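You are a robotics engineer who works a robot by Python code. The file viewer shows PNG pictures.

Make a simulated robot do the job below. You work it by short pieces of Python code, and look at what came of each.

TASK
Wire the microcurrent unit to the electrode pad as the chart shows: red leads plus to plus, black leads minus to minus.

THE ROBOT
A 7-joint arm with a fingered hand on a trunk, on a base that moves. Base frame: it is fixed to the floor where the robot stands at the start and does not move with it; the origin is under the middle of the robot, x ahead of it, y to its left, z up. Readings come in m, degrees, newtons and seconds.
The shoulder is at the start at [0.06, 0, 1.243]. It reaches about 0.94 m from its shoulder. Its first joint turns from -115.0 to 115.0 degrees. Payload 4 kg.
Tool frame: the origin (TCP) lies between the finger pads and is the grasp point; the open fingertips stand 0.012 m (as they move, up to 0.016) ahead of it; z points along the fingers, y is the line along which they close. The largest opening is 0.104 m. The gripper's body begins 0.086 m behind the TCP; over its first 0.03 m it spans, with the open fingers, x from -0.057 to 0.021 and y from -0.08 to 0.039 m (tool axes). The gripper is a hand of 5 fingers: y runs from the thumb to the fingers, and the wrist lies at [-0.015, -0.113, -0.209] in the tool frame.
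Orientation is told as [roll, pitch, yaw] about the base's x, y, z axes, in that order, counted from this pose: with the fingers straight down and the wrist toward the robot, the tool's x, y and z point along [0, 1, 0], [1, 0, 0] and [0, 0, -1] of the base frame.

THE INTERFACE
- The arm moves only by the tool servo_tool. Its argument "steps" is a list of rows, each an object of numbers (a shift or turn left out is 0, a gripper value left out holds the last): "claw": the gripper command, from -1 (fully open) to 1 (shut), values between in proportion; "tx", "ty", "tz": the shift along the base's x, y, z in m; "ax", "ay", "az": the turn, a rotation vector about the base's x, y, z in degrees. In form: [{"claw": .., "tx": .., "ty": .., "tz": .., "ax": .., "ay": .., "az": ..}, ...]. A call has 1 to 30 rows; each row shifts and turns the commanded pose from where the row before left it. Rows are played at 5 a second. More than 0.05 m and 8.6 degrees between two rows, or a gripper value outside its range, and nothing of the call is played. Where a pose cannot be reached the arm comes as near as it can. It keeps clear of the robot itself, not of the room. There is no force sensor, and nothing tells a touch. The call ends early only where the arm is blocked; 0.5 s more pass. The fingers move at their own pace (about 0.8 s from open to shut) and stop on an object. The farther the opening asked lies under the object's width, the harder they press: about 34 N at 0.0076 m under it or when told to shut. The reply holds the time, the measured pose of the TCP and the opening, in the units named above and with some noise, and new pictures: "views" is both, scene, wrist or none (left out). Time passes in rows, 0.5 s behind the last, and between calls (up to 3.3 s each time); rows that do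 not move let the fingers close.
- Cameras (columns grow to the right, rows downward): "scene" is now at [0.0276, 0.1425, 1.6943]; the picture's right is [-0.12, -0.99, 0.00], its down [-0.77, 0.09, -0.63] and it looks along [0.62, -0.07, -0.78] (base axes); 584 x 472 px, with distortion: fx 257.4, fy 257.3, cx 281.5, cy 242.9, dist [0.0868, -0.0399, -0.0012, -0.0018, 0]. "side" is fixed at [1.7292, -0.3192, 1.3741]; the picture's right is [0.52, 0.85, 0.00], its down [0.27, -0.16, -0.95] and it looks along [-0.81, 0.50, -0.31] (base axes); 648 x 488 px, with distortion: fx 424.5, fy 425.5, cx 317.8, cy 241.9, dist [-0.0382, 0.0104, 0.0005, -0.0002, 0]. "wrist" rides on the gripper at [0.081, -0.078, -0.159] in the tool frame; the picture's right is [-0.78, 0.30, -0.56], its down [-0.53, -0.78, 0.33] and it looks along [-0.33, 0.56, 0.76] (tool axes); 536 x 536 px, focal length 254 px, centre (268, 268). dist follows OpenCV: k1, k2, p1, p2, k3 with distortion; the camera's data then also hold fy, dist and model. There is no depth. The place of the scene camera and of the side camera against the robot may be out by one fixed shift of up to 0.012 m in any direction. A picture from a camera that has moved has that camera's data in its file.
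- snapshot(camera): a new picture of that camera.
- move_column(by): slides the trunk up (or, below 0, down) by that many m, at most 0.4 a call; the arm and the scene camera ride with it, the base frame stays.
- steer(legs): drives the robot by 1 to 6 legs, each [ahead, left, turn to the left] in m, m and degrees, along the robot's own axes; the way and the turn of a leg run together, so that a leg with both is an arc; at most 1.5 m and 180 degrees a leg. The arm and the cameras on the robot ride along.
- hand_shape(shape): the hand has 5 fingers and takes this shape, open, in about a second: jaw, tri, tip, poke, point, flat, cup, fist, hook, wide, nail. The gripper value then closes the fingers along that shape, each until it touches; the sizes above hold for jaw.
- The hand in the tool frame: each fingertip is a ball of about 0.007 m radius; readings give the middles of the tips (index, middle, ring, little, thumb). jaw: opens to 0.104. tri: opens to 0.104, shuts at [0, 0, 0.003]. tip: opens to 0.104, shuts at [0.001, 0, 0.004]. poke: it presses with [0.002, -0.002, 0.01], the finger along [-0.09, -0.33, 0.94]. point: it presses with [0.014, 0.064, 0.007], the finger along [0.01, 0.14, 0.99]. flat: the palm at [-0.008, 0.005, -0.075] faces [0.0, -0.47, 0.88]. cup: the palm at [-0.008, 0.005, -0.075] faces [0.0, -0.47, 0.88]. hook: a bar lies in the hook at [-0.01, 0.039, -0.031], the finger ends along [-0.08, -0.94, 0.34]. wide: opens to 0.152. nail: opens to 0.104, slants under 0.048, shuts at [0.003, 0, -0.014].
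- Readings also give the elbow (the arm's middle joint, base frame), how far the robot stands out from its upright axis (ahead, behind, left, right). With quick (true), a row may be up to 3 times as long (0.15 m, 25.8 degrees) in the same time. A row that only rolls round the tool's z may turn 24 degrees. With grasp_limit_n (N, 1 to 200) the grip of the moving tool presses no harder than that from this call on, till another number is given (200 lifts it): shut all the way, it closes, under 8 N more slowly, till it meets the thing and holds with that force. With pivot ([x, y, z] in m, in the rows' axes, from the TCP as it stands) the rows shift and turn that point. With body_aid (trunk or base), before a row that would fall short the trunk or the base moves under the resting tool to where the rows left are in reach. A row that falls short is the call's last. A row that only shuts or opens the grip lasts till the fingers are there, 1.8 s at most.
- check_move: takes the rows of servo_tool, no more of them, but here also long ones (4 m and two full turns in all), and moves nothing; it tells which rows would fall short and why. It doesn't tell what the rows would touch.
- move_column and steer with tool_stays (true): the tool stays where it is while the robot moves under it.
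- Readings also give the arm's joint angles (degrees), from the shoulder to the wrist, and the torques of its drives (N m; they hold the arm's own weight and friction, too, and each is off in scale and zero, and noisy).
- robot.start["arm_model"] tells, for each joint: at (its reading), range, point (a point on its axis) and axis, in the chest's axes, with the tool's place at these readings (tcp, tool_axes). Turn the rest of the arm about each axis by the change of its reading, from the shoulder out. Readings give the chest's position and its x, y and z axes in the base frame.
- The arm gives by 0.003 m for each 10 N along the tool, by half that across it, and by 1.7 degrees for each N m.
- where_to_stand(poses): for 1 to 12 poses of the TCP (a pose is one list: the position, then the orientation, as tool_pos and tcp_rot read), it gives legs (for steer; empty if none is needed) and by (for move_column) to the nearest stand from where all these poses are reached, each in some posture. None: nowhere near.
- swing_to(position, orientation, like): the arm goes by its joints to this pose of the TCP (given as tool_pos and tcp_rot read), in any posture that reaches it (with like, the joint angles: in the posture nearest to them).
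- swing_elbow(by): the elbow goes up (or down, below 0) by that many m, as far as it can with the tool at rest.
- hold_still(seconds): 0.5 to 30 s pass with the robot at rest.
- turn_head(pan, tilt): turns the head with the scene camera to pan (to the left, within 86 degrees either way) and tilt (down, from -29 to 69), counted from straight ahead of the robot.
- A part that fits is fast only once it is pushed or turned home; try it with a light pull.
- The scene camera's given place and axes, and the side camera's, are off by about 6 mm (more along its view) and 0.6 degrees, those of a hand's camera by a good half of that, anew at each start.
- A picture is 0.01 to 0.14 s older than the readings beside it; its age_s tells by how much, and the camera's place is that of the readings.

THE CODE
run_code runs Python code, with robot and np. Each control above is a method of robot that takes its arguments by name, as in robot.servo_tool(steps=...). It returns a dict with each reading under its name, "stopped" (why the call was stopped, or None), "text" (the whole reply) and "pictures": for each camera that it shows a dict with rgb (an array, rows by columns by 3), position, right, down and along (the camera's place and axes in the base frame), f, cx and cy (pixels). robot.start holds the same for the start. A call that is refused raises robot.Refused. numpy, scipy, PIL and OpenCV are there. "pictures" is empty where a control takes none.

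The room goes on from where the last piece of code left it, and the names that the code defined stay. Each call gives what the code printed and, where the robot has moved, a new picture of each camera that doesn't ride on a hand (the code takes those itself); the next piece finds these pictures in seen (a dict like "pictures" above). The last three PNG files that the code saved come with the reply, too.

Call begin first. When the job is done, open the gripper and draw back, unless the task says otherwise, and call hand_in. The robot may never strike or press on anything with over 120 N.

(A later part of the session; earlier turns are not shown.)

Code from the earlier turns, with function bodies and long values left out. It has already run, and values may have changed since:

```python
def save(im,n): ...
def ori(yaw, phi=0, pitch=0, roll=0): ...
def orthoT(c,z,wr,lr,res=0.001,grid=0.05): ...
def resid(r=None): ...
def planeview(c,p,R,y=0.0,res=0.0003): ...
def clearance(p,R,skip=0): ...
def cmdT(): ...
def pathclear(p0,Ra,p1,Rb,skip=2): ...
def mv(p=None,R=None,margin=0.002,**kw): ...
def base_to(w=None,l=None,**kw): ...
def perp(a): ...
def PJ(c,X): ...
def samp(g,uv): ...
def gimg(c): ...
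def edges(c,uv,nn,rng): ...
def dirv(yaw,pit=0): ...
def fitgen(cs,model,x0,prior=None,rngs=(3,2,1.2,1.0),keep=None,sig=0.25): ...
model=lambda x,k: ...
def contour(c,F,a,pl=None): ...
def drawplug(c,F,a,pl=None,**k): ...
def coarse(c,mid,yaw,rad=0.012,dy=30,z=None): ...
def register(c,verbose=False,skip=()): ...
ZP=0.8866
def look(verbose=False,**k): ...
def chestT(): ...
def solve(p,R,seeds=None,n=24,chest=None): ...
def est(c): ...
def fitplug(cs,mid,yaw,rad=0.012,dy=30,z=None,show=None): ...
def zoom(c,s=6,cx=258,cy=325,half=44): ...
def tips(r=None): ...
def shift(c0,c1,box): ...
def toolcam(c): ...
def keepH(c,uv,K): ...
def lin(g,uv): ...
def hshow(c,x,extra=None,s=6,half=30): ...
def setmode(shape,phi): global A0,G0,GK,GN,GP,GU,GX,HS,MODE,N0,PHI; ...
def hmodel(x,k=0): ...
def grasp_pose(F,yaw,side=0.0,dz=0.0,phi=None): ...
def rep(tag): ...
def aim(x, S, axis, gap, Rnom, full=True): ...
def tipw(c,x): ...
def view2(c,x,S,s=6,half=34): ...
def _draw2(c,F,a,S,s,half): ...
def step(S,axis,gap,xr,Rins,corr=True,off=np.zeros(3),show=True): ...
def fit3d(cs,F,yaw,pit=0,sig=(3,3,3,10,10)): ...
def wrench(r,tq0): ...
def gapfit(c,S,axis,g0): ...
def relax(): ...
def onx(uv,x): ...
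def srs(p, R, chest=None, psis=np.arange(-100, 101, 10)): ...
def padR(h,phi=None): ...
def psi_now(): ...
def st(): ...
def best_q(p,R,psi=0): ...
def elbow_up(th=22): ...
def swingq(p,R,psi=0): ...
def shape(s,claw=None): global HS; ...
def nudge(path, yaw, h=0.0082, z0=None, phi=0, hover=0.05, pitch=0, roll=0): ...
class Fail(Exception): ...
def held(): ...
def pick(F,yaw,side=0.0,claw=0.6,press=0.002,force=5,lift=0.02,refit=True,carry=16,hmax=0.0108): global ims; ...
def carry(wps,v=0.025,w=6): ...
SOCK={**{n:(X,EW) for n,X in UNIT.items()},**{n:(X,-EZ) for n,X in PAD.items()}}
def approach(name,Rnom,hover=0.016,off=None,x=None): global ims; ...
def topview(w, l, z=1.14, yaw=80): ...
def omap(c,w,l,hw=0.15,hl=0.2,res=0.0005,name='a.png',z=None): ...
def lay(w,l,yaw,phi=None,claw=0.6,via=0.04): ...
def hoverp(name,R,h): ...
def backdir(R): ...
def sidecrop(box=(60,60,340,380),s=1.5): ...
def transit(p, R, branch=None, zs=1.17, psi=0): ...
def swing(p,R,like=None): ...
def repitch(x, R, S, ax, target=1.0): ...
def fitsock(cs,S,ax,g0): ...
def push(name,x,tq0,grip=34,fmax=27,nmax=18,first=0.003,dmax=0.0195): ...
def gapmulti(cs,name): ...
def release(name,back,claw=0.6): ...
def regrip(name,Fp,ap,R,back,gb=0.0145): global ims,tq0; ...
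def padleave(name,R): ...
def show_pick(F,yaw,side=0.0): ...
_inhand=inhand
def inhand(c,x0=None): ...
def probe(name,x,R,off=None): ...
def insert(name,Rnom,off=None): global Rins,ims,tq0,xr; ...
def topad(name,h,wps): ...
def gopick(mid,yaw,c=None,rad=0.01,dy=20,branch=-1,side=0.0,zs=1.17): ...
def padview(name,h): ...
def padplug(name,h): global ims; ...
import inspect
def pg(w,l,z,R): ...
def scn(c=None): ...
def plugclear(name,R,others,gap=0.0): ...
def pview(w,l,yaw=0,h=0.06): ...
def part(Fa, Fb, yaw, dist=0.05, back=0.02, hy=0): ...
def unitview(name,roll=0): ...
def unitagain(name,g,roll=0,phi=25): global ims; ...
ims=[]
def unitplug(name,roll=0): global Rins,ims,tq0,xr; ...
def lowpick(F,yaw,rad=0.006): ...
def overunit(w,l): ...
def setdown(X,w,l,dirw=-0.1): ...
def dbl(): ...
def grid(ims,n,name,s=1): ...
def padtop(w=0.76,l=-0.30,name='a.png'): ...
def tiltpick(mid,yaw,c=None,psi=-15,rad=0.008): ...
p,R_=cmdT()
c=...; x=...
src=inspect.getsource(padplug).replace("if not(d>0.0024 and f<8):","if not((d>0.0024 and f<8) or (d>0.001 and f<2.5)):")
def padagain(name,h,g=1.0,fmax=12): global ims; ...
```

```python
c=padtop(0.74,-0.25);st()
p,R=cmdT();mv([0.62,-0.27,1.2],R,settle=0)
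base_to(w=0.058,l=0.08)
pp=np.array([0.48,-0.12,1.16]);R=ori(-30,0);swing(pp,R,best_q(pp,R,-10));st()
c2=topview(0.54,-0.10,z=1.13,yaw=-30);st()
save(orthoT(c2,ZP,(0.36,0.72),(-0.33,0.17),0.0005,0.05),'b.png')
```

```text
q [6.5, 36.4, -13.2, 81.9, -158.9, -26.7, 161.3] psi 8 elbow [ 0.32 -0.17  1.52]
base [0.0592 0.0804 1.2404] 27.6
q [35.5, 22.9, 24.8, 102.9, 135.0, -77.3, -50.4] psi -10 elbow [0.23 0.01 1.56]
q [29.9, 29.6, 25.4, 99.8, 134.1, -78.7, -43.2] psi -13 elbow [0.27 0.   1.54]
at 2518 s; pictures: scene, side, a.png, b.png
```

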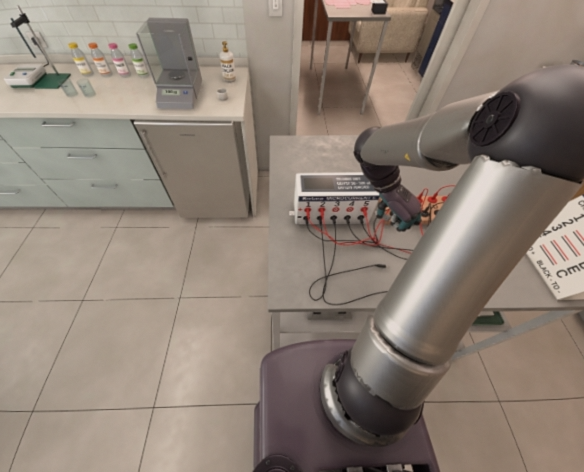

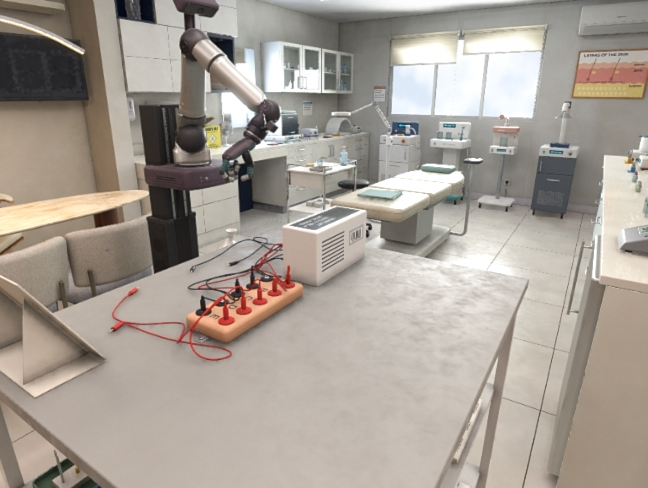

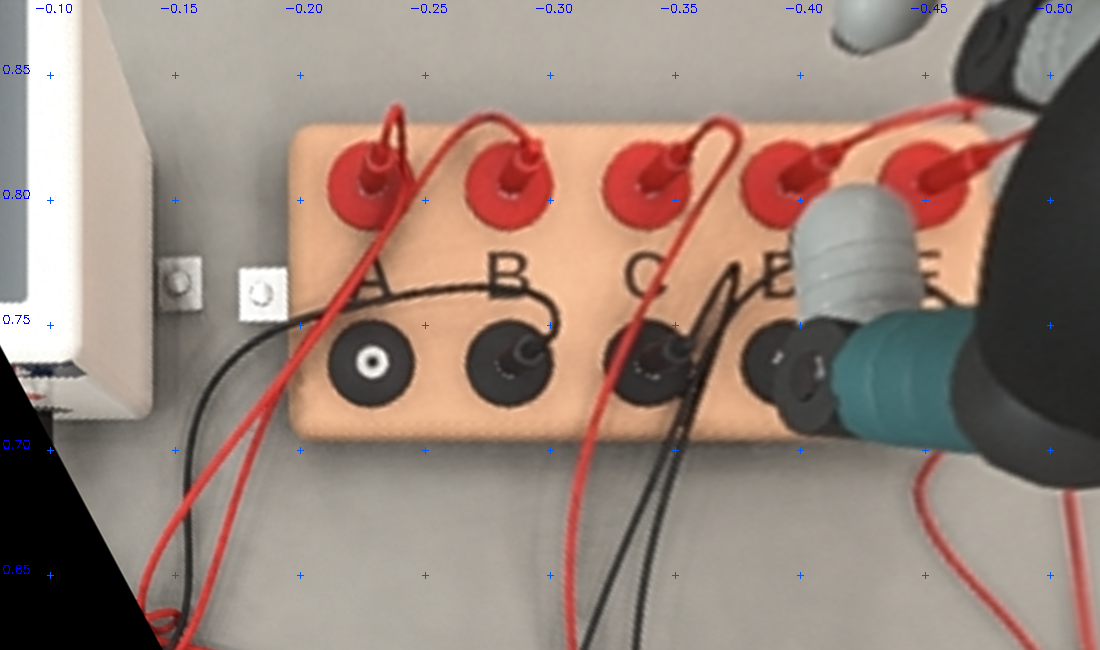

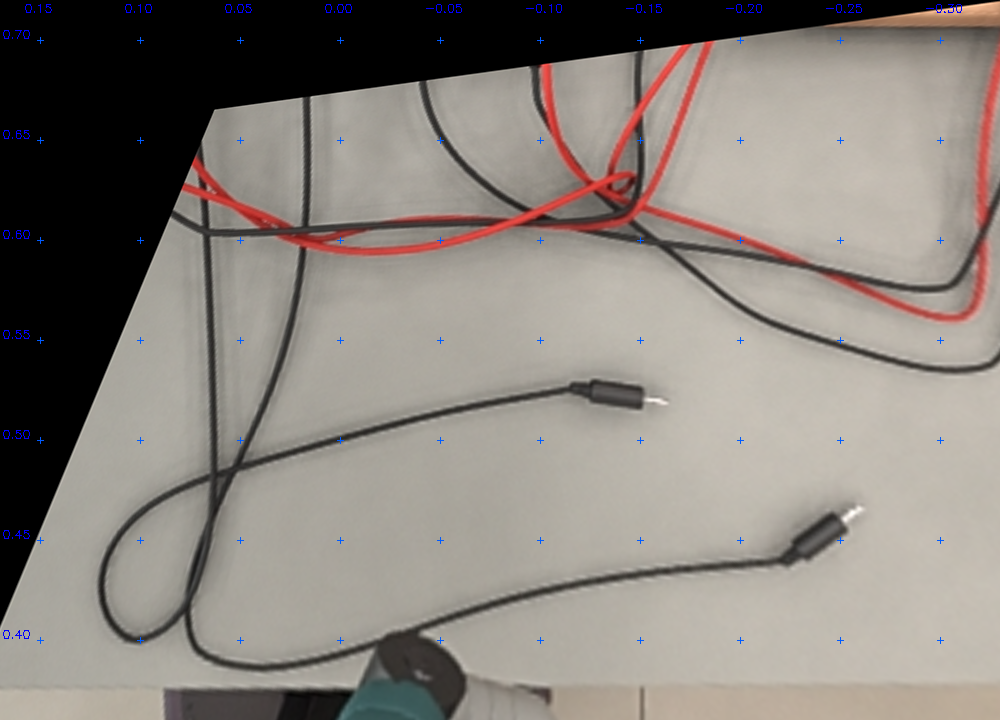

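```python
x=tiltpick((0.523,-0.139),-98,c2,psi=-25);st();grid(ims,3,'b.png')
carry([([0.52,-0.15,0.97],ori(-85,25)),([0.52,-0.19,1.01],ori(-45,25))],v=0.02)
base_to(l=-0.15,w=0.058,tool_stays=True)
carry([([0.53,-0.22,1.02],ori(0,25)),([0.57,-0.24,1.04],ori(65,25,12)),([0.63,-0.24,1.05],ori(120,25,50))],v=0.02)
R=padR(-13);carry([(hoverp('A-',R,0.085)+0.03*backdir(R),R)],v=0.015);st();elbow_up(15)
mv(hoverp('A-',R,0.035),R,v=0.015)
c=look();est(c);x,inf=inhand(c);print(x.round(1),inf['inl'],c['nreg']);save(c['rgb'],'a.png');st();save(sidecrop((220,215,320,315),6),'c.png')
```

```text
plug [ 0.5212 -0.1503  0.8866] yaw -98.2 score 0.91 44 44 med 0.10
(0.0088, 'table', 2) (0.063, 'unit', 21)
[([31.0, 77.0, 24.0, 69.0, 133.0, -84.0, 28.0], 31)]
q [32.2, 67.6, 31.0, 75.0, 133.8, -91.4, 31.1] psi -29 elbow [ 0.4  -0.08  1.37]
plug [ 0.5221 -0.1518  0.8866] yaw -98.2 score 0.87 44 43 med 0.08
refit [-1.1  0.6] 0.1 43; tips 7.8 mm up; inhand [15.3 -2.2  1.2 -2.   0.3] 26 [  3.9   8.6 -13.4] [  3.4 -13.6 -15.2]
q [33.0, 75.2, 28.3, 70.6, 130.4, -87.1, 29.5] psi -29 elbow [ 0.41 -0.09  1.33]
base [ 0.0562 -0.144   1.2382] 27.4
q [34.1, 53.6, 14.1, 101.9, -62.1, -46.7, -57.0] psi -12 elbow [ 0.35 -0.29  1.45]
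[16.3 -2.7  1.6 -0.8  1.1] 20 0
q [32.3, 63.1, 13.1, 92.9, -62.1, -47.2, -58.1] psi -12 elbow [ 0.38 -0.3   1.4 ]
at 2552 s; pictures: scene, side, b.png, a.png, c.png
```

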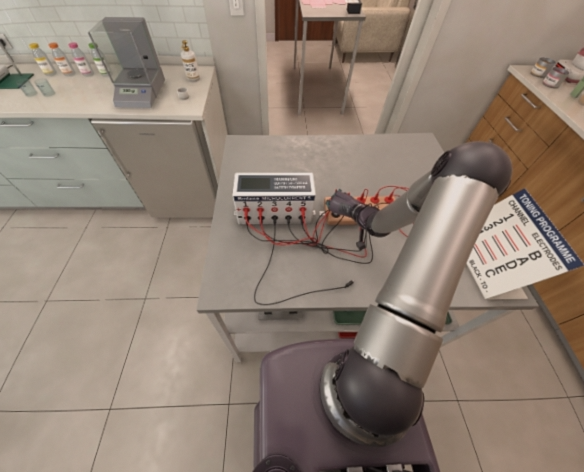

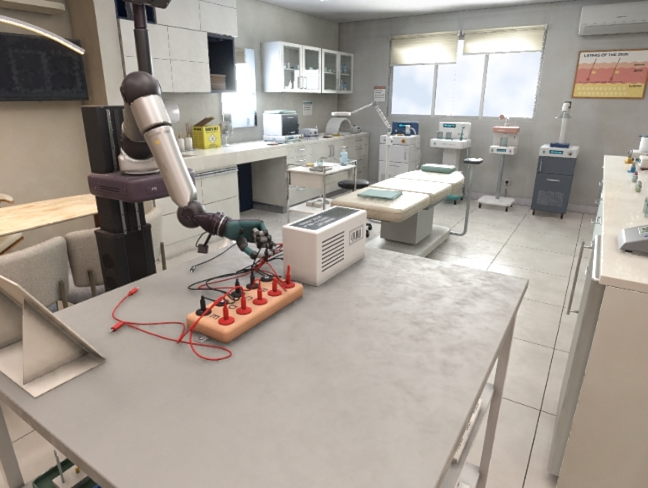

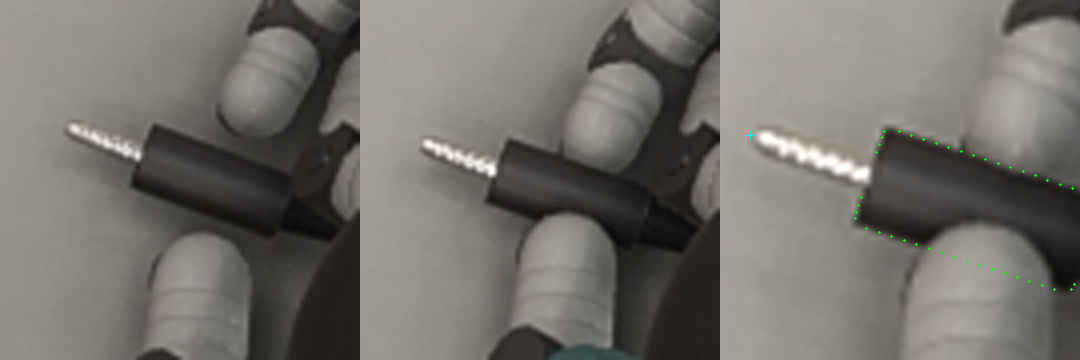

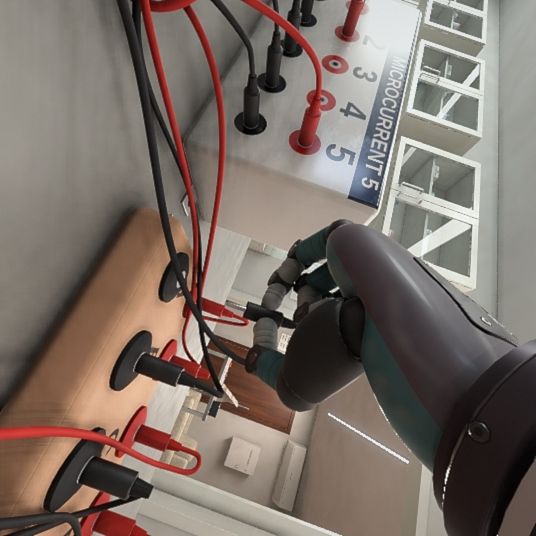

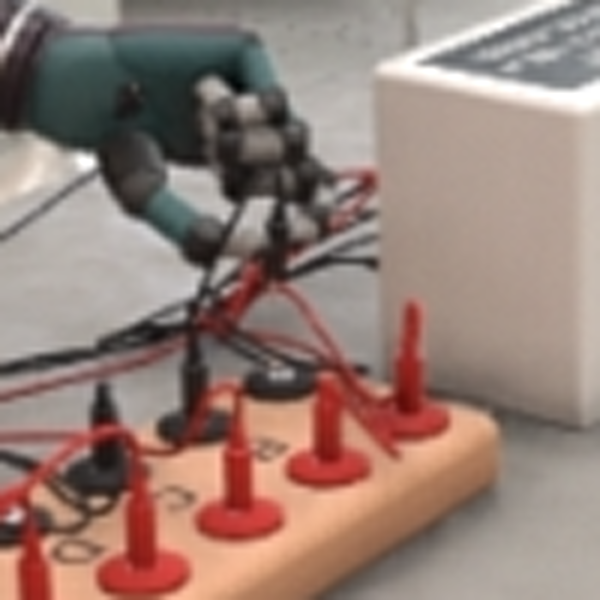

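```python
g=padplug('A-',-13);st()
```

```text
A- x [16.2 -2.8  1.4 -0.7  1.8] aim err [-0.4 -0.1  1.1] -> tip [ 0.2  0.4 -5. ] dx [-0.   0.1  0.4  1.1  0.3] 13 F [-1.5  1.1  0.9] reg 0
push 8.8/5(0.9) 8.7/7(0.4) 9.7/9(0.8) 10.9/11(0.0) 11.2/12(0.2) 12.7/14(0.6) 12.8/14(0.8) 14.4/16(0.6) 15.5/16(0.5) 15.6/16(0.4) 17.2/17(0.6) F [ -1.   5. -17.]
A- gap 3.6 tilt -0.6 7.6 [(np.float64(3.2), 21), (np.float64(3.6), 22), (np.float64(10.7), 15)]
[15.5 -1.2  1.4  2.1 -2.2] 15 [  3.4   8.6 -13.9] [  2.7 -12.6 -15.6]
push 10.5/4(0.4) 12.3/8(0.8) 13.9/8(0.7) 14.0/10(0.1) 13.6/12(0.9) 18.0/9(0.3)* F [ 1. -0. -9.]
A- gap 0.4 tilt -1.1 4.0 [(np.float64(0.4), 28), (np.float64(28.5), 11), (np.float64(10.3), 14)]
q [33.2, 54.6, 13.6, 99.7, -80.0, -35.6, -30.4] psi -11 elbow [ 0.36 -0.29  1.45]
at 2590 s; pictures: scene, side, a.png
```

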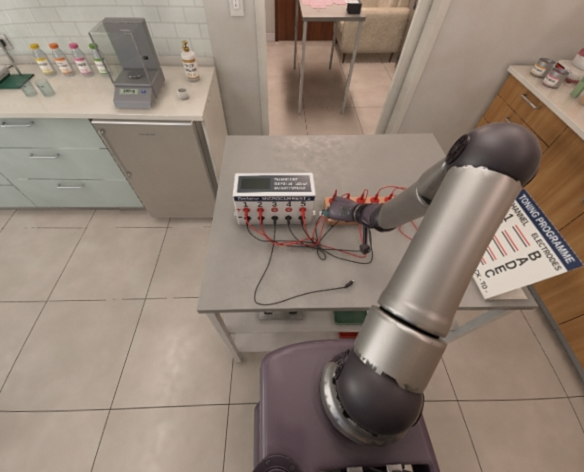

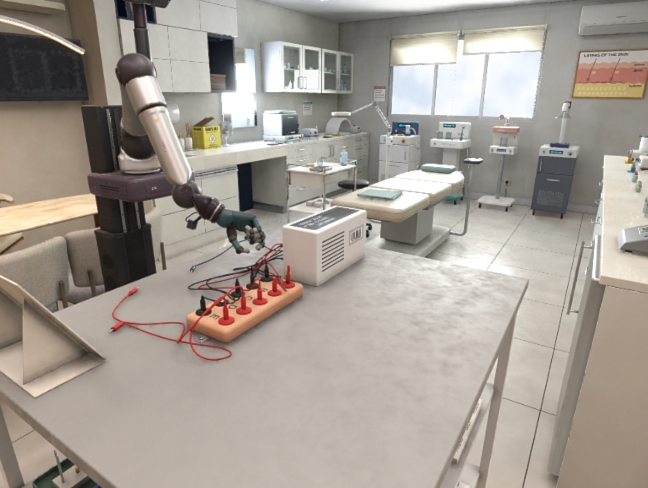

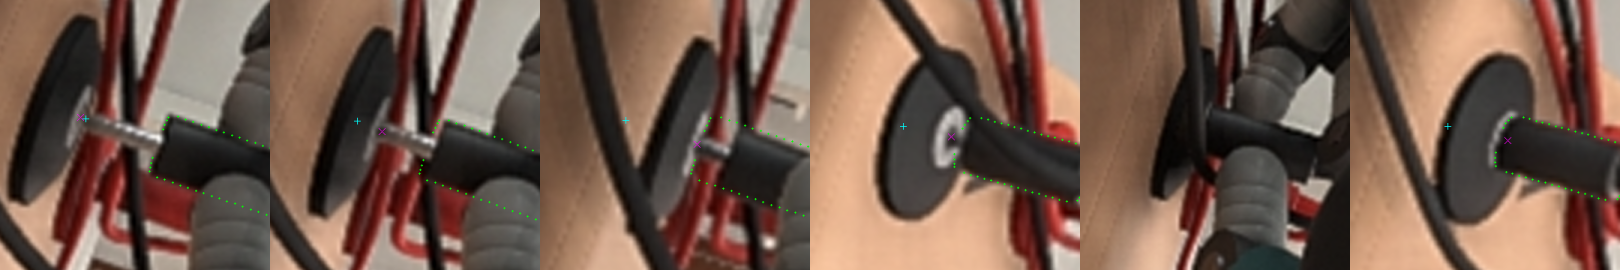

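```python
c=padtop(0.74,-0.36,'c.png');st()
p,R=cmdT();mv([0.62,-0.32,1.2],R,settle=0)
x=tiltpick((0.452,-0.24),-51,c2,psi=-10);st()
```

```text
q [10.1, 45.6, -30.8, 71.1, -129.1, -39.6, 133.6] psi 22 elbow [ 0.36 -0.18  1.49]
plug [ 0.4595 -0.2497  0.8866] yaw -54.1 score 0.85 44 44 med 0.00
(0.0088, 'table', 2) (0.0888, 'table', 2)
[([3.0, 63.0, 10.0, 107.0, 121.0, -56.0, 32.0], 43)]
q [5.4, 50.0, 17.6, 115.6, 125.1, -63.5, 31.0] psi -14 elbow [ 0.38 -0.16  1.46]
plug [ 0.4588 -0.2505  0.8866] yaw -54.1 score 0.86 44 44 med 0.10
refit [ 1.2 -0.7] 0.3 37; tips 8.6 mm up; inhand [14.3 -2.   1.1 -2.1  1.4] 23 [  3.    9.1 -14.7] [  3.8 -12.6 -16. ]
q [6.3, 60.4, 13.4, 109.0, 119.6, -59.4, 32.2] psi -13 elbow [ 0.42 -0.16  1.41]
at 2612 s; pictures: scene, side, c.png, a.png
```

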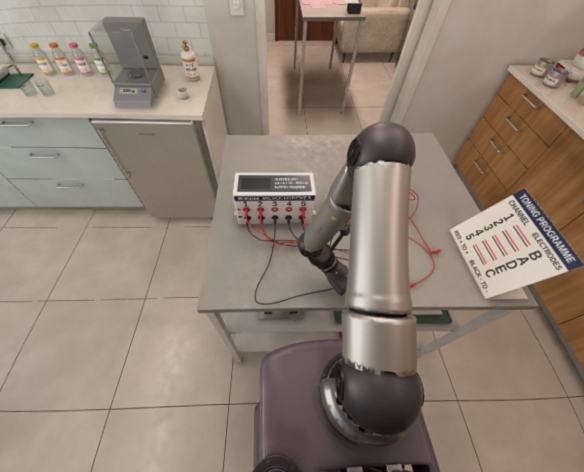

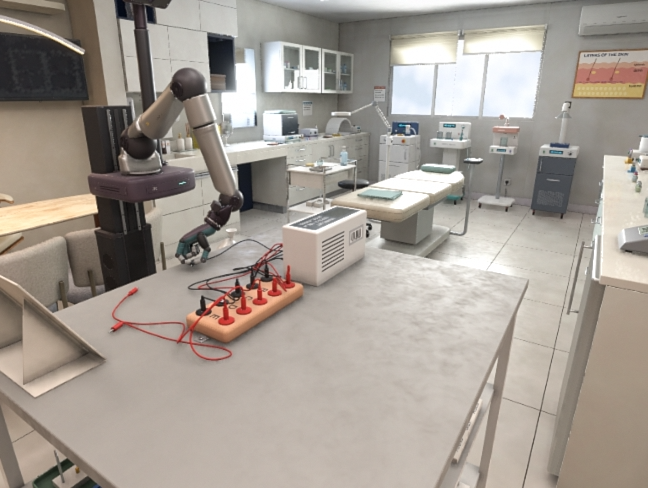

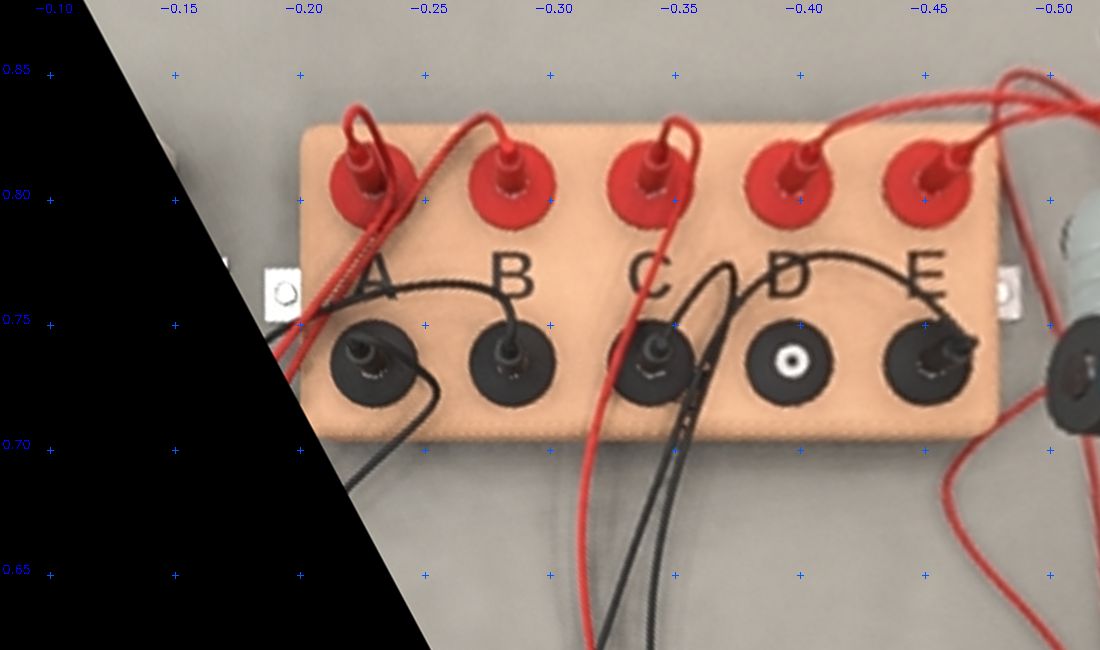

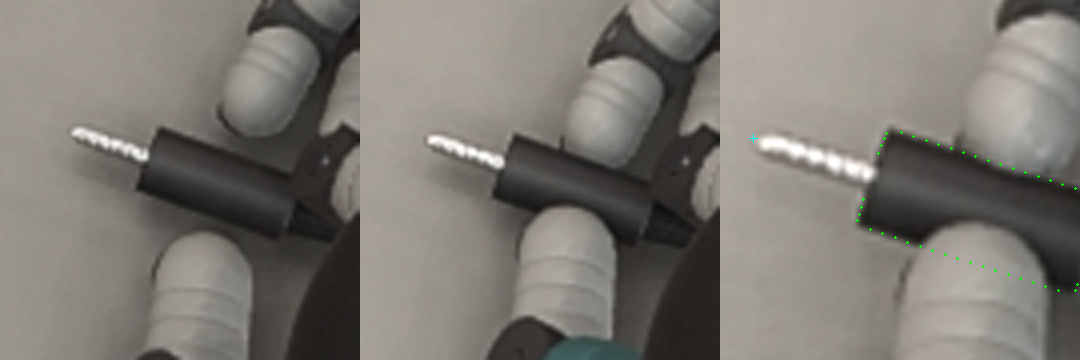

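```python
carry([([0.48,-0.27,0.98],ori(-40,25))],v=0.02)
base_to(l=-0.26,w=0.058,tool_stays=True)
carry([([0.52,-0.31,1.01],ori(0,25)),([0.57,-0.35,1.03],ori(65,25,12)),([0.63,-0.38,1.04],ori(120,25,50))],v=0.02)
R=padR(-8);carry([(hoverp('D-',R,0.075)+0.03*backdir(R),R)],v=0.015);st();elbow_up(15)
mv(hoverp('D-',R,0.035),R,v=0.015)
c=look();est(c);x,inf=inhand(c);print(x.round(1),inf['inl'],c['nreg']);save(c['rgb'],'a.png');st();save(sidecrop((160,240,260,340),6),'c.png')
```

```text
base [ 0.0582 -0.2572  1.2396] 27.1
q [52.8, 61.4, 29.6, 94.2, -89.4, -39.3, -48.1] psi -27 elbow [ 0.31 -0.49  1.41]
[14.  -0.9  1.1  7.5 -8.5] 8 1
q [34.5, 64.9, 6.4, 85.7, -76.7, -54.0, -45.5] psi -6 elbow [ 0.39 -0.43  1.39]
at 2631 s; pictures: scene, side, a.png, c.png
```

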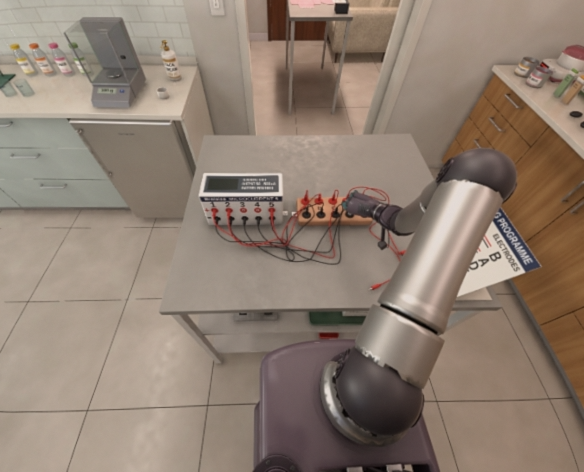

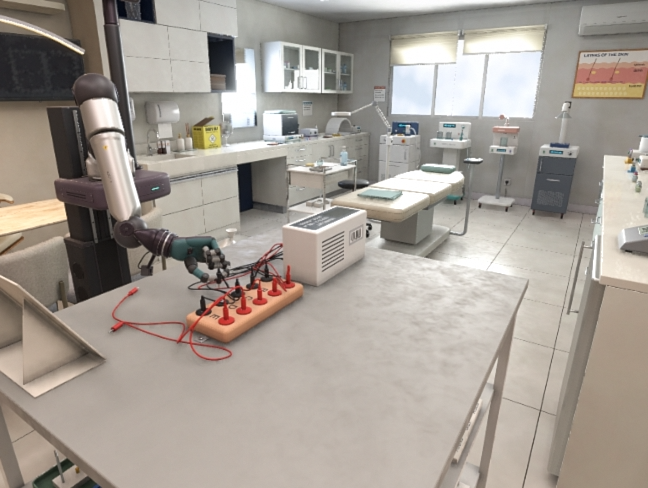

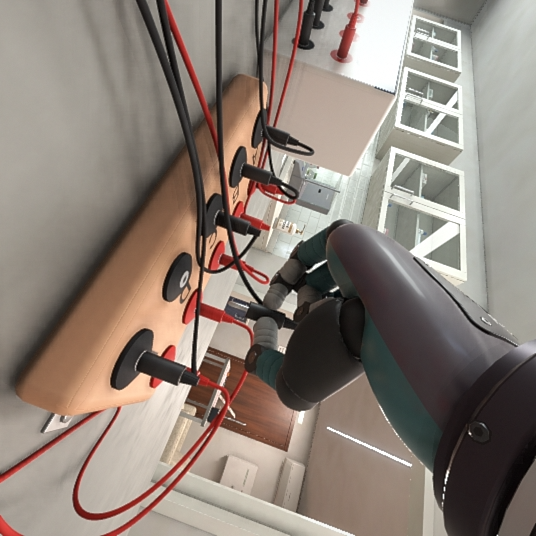

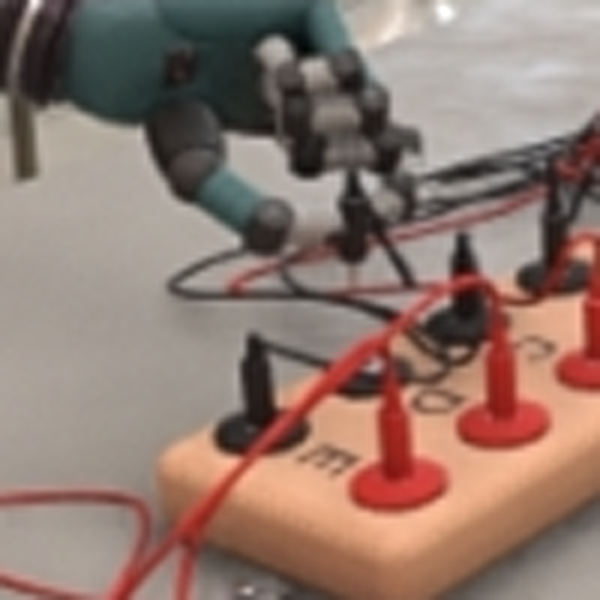

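```python
o=[]
for h in(-16,-2,-8):
    R=padR(h);mv(hoverp('D-',R,0.04),R,v=0.01,w=4);c=look();est(c);x,inf=inhand(c,x0=np.array([15,-2.3,1.2,-1.5,0]));print(h,x.round(1),inf['inl']);o.append(hshow(c,x))
grid(o,3,'a.png')
```

```text
-16 [14.9 -2.4  1.6 -1.  -1.8] 19
-2 [14.8 -2.4  1.4 -1.2 -1.8] 18
-8 [14.7 -2.4  1.5 -1.  -1.9] 16
at 2634 s; pictures: scene, side, a.png
```

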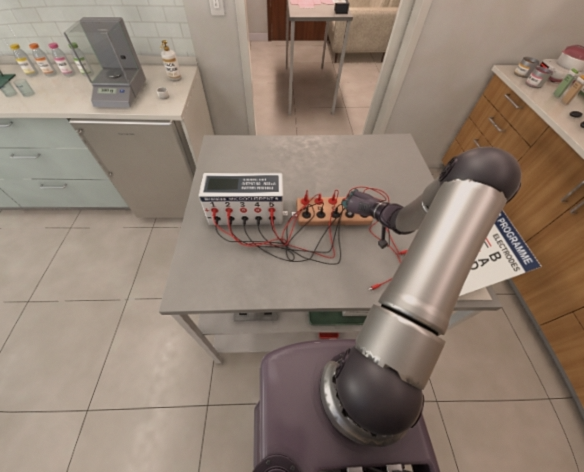

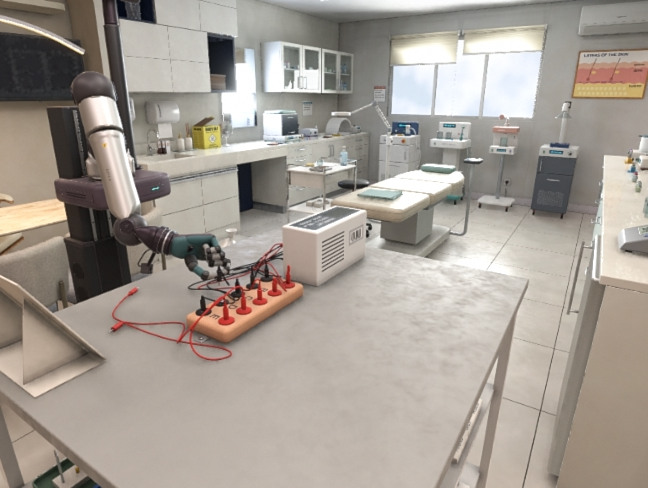

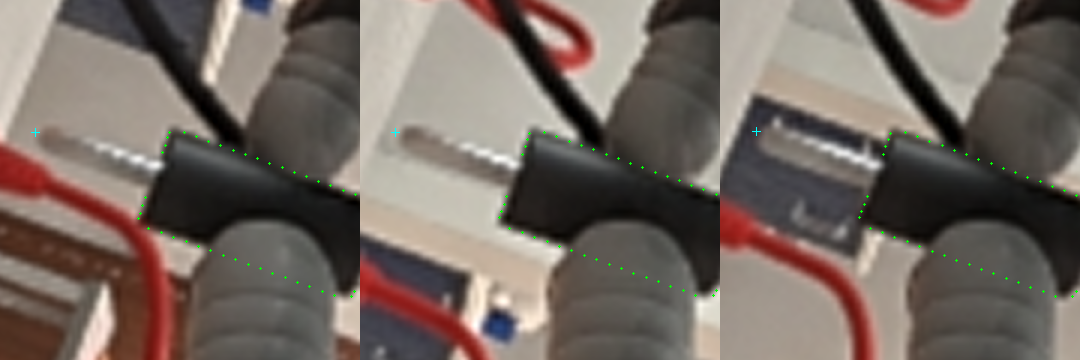

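```python
XSEED=np.array([14.8,-2.4,1.5,-1.1,-1.8])
def inhand(c,x0=None): return _inhand(c,sig=(20,1.5,1.0,4,4.5),prior0=(14,-1.8,1.3,-1.5,1),x0=XSEED if x0 is None else x0)
try: g=padplug('D-',-8)
finally: XSEED=None
st()
```

```text
D- x [14.8 -2.4  1.5 -1.2 -1.8] aim err [0.1 0.4 2. ] -> tip [-0.2 -0.1 -3.2] dx [-0.1 -0.1 -0.1  0.5  0.9] 17 F [ 0.7 -0.  -0.5] reg 0
push 8.2/2(2.3) 9.5/5(1.7) 10.6/6(0.8) 11.2/8(0.9) 12.2/10(0.8) 12.6/12(0.4) 14.4/13(0.2) 16.3/13(0.3) 16.9/15(0.4) 17.9/16(0.6) 19.0/17(0.2) F [  2.   6. -17.]
D- gap 2.1 tilt 4.9 27.4 [(np.float64(2.1), 32), (np.float64(3.9), 28), (np.float64(9.0), 20)]
[14.6 -3.   1.5 -1.3 -8.7] 11 [  3.2   9.1 -13.1] [  1.8 -10.9 -15.8]
push 12.3/4(1.4) 12.9/8(0.3) 13.7/9(0.8) 14.2/11(0.5) 15.8/10(0.6) 15.9/13(0.6) 19.6/7(0.7)* F [-5.  3. -7.]
D- gap 0.3 tilt -0.2 2.2 [(np.float64(0.3), 34), (np.float64(1.5), 28), (np.float64(7.2), 21)]
q [32.4, 55.8, 2.3, 92.4, -93.5, -48.4, -19.4] psi -2 elbow [ 0.37 -0.41  1.44]
at 2672 s; pictures: scene, side, a.png
```

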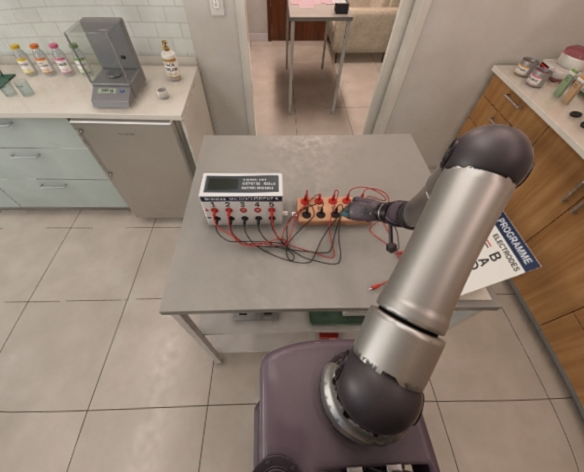

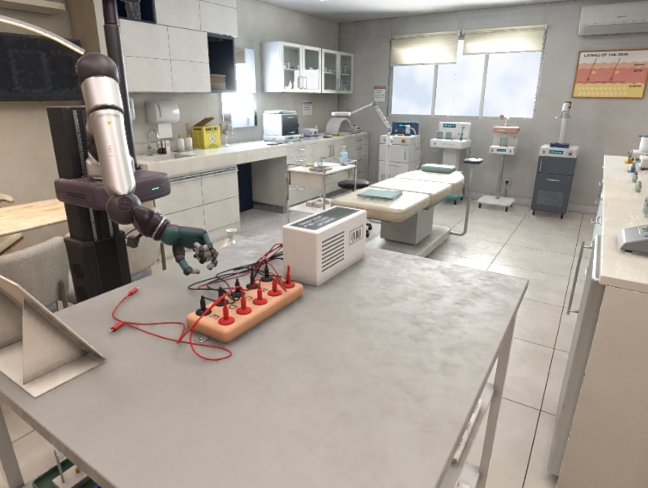

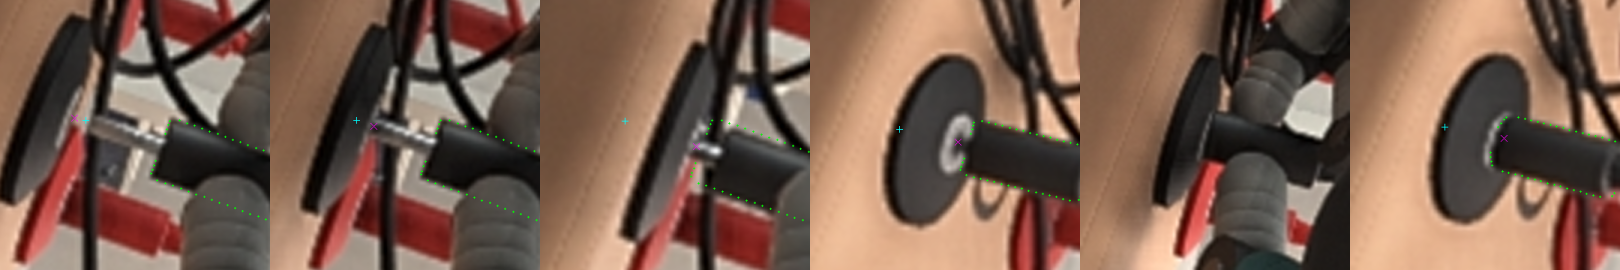

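```python
p,R=cmdT();mv(p+np.array([-0.02,0,0.13]),R)
c=topview(0.74,-0.52,z=1.16,yaw=80);save(orthoT(c,ZP,(0.5,0.96),(-0.68,-0.3),0.0005,0.05),'a.png');st()
c2=topview(0.52,-0.50,z=1.14,yaw=70);save(orthoT(c2,ZP,(0.37,0.75),(-0.68,-0.3),0.0005,0.05),'b.png');st()
save(sidecrop((100,260,260,370),6),'c.png')
```

```text
q [22.9, 45.4, -16.1, 65.8, -142.6, -39.2, 138.5] psi 12 elbow [ 0.35 -0.35  1.48]
q [29.8, 17.9, -15.7, 112.8, -128.0, -22.4, 114.3] psi 5 elbow [ 0.21 -0.31  1.57]
at 2680 s; pictures: scene, side, a.png, b.png, c.png
```

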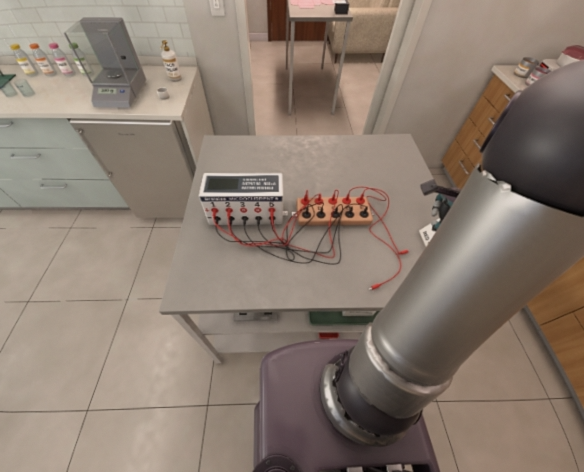

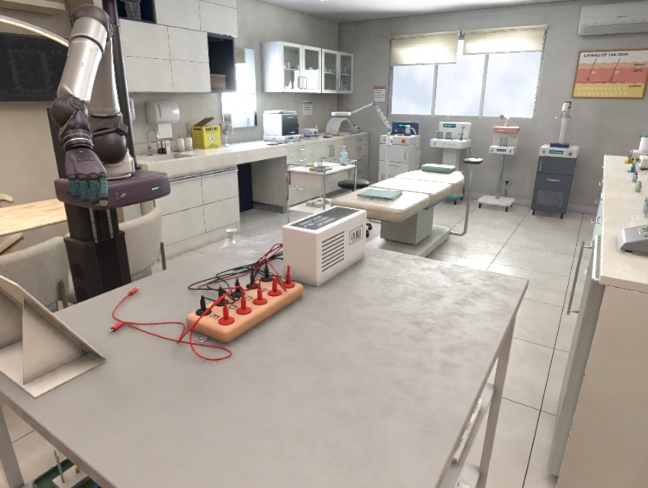

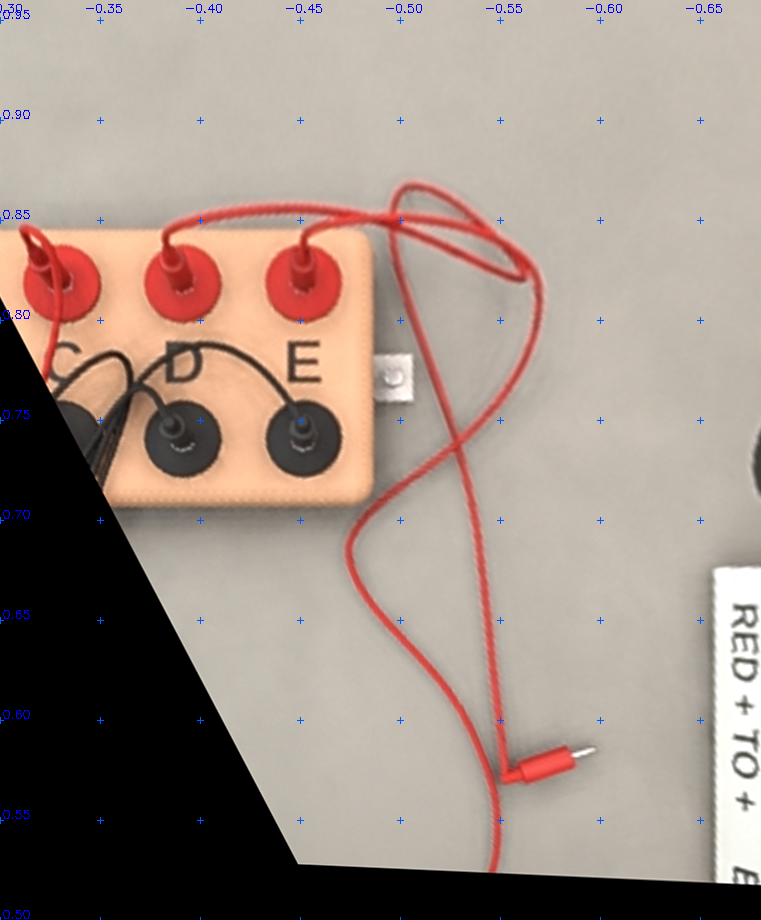

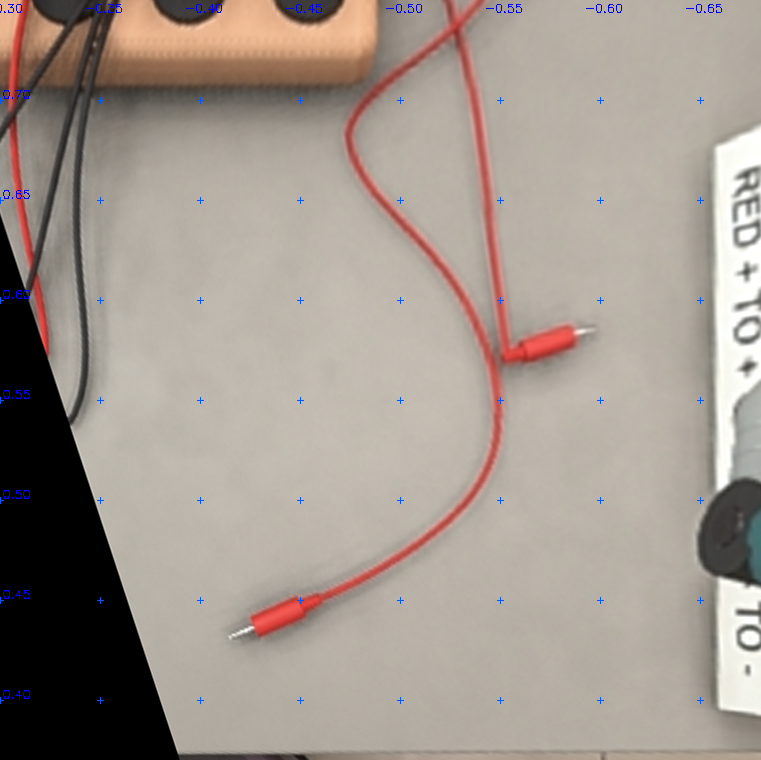

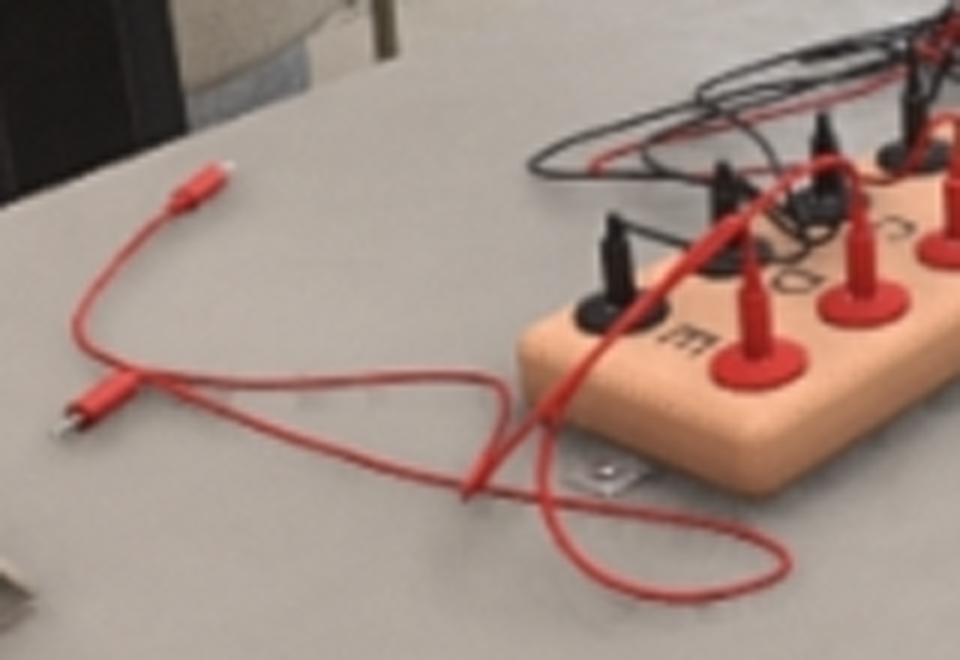

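```python
x=gopick(np.array([0.442,-0.437,ZP]),113,c=c2,zs=1.12);st();grid(ims,3,'b.png')
carry([([0.45,-0.45,1.0],ori(113,25,-5)),([0.45,-0.45,1.15],ori(113,25,-20))],v=0.02);st()
save(sidecrop((60,180,300,370),4),'a.png')
```

```text
plug [ 0.4367 -0.4272  0.8866] yaw 114.0 score 0.88 43 42 med 0.10
plug [ 0.4372 -0.4276  0.8866] yaw 113.6 score 0.78 41 41 med 0.01
refit [-0.6  0.6] 0.6 26; tips 7.5 mm up; inhand [14.4 -2.1  1.1 -2.4  0.5] 20 [  4.5   9.1 -13.7] [  2.6 -13.5 -13.9]
q [52.3, 60.8, -0.8, 101.9, -118.0, -50.6, 59.4] psi 1 elbow [ 0.31 -0.49  1.41]
q [50.9, 37.6, -5.7, 93.1, -131.1, -88.0, 98.9] psi 3 elbow [ 0.26 -0.42  1.52]
at 2698 s; pictures: scene, side, b.png, a.png
```

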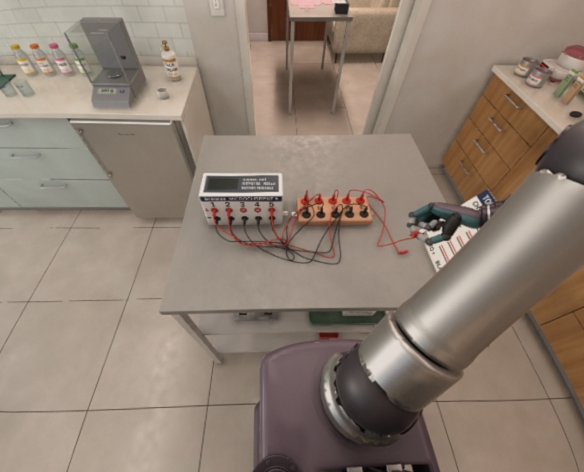

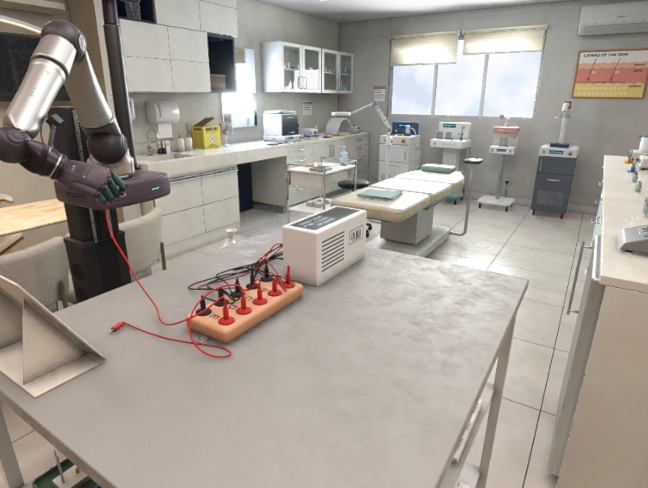

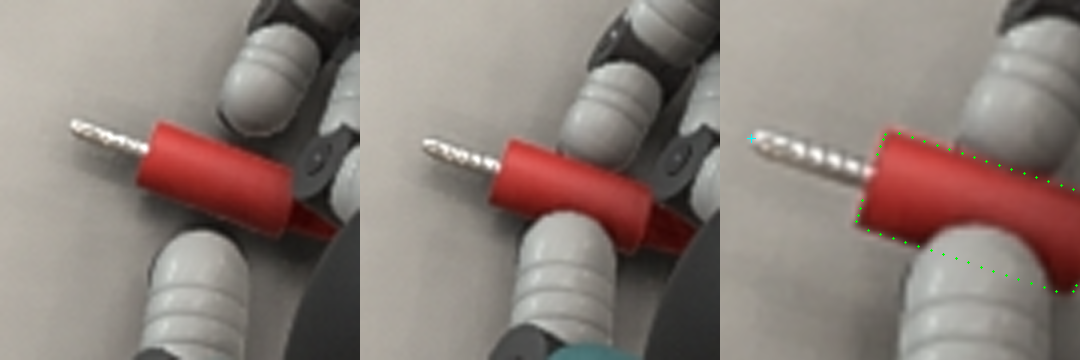

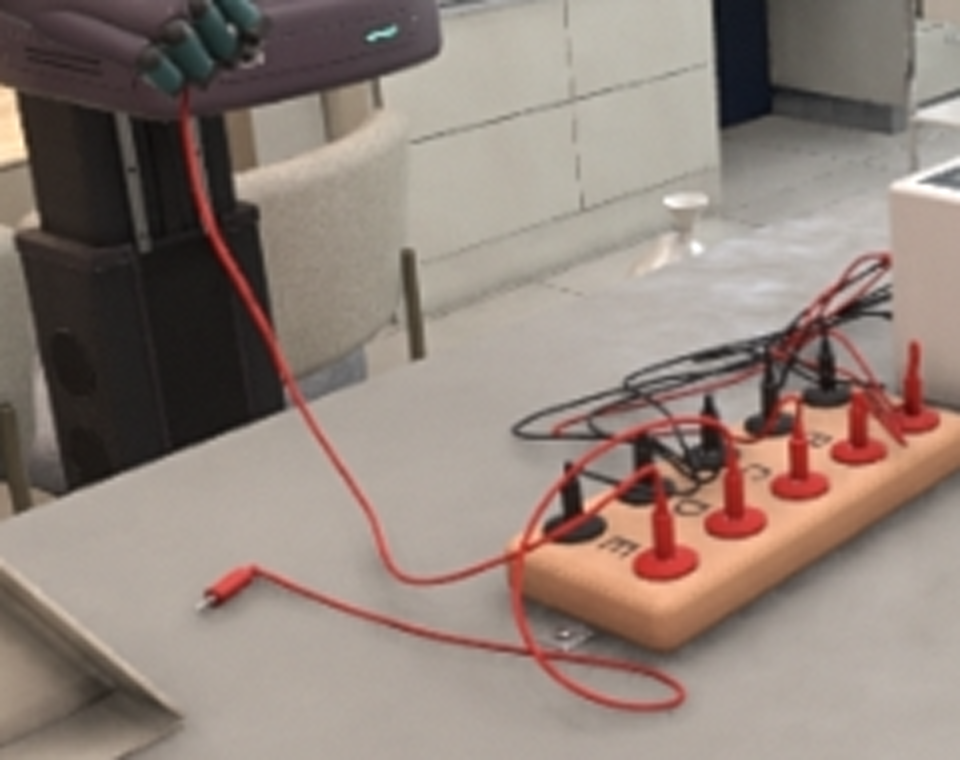

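```python
carry([([0.45,-0.38,1.27],ori(95,25,-25))],v=0.02);st();o=[sidecrop((100,120,340,360),2)]
carry([([0.47,-0.22,1.26],ori(60,25,-25))],v=0.02);st();o.append(sidecrop((100,120,340,360),2))
base_to(l=-0.17,w=0.058,tool_stays=True)
carry([([0.55,-0.08,1.17],ori(25,25,-15))],v=0.02);st();o.append(sidecrop((100,120,340,360),2))
save(np.hstack(o),'a.png')
c=look();est(c);x,inf=inhand(c);print(x.round(1),inf['inl'],c['nreg'])
```

```text
q [47.2, 14.2, -8.1, 107.9, -121.4, -85.1, 118.9] psi 2 elbow [ 0.17 -0.32  1.58]
q [-97.8, 34.2, -133.8, 141.8, -86.3, -58.2, 142.0] psi 32 elbow [ 0.08 -0.07  1.53]
base [ 0.0586 -0.1697  1.2397] 27.3
q [-91.3, 26.6, -75.6, 130.6, -63.7, 14.9, 165.4] psi 27 elbow [ 0.11 -0.01  1.55]
[14.8 -3.   1.2  0.4 -0.5] 20 1
at 2713 s; pictures: scene, side, a.png
```

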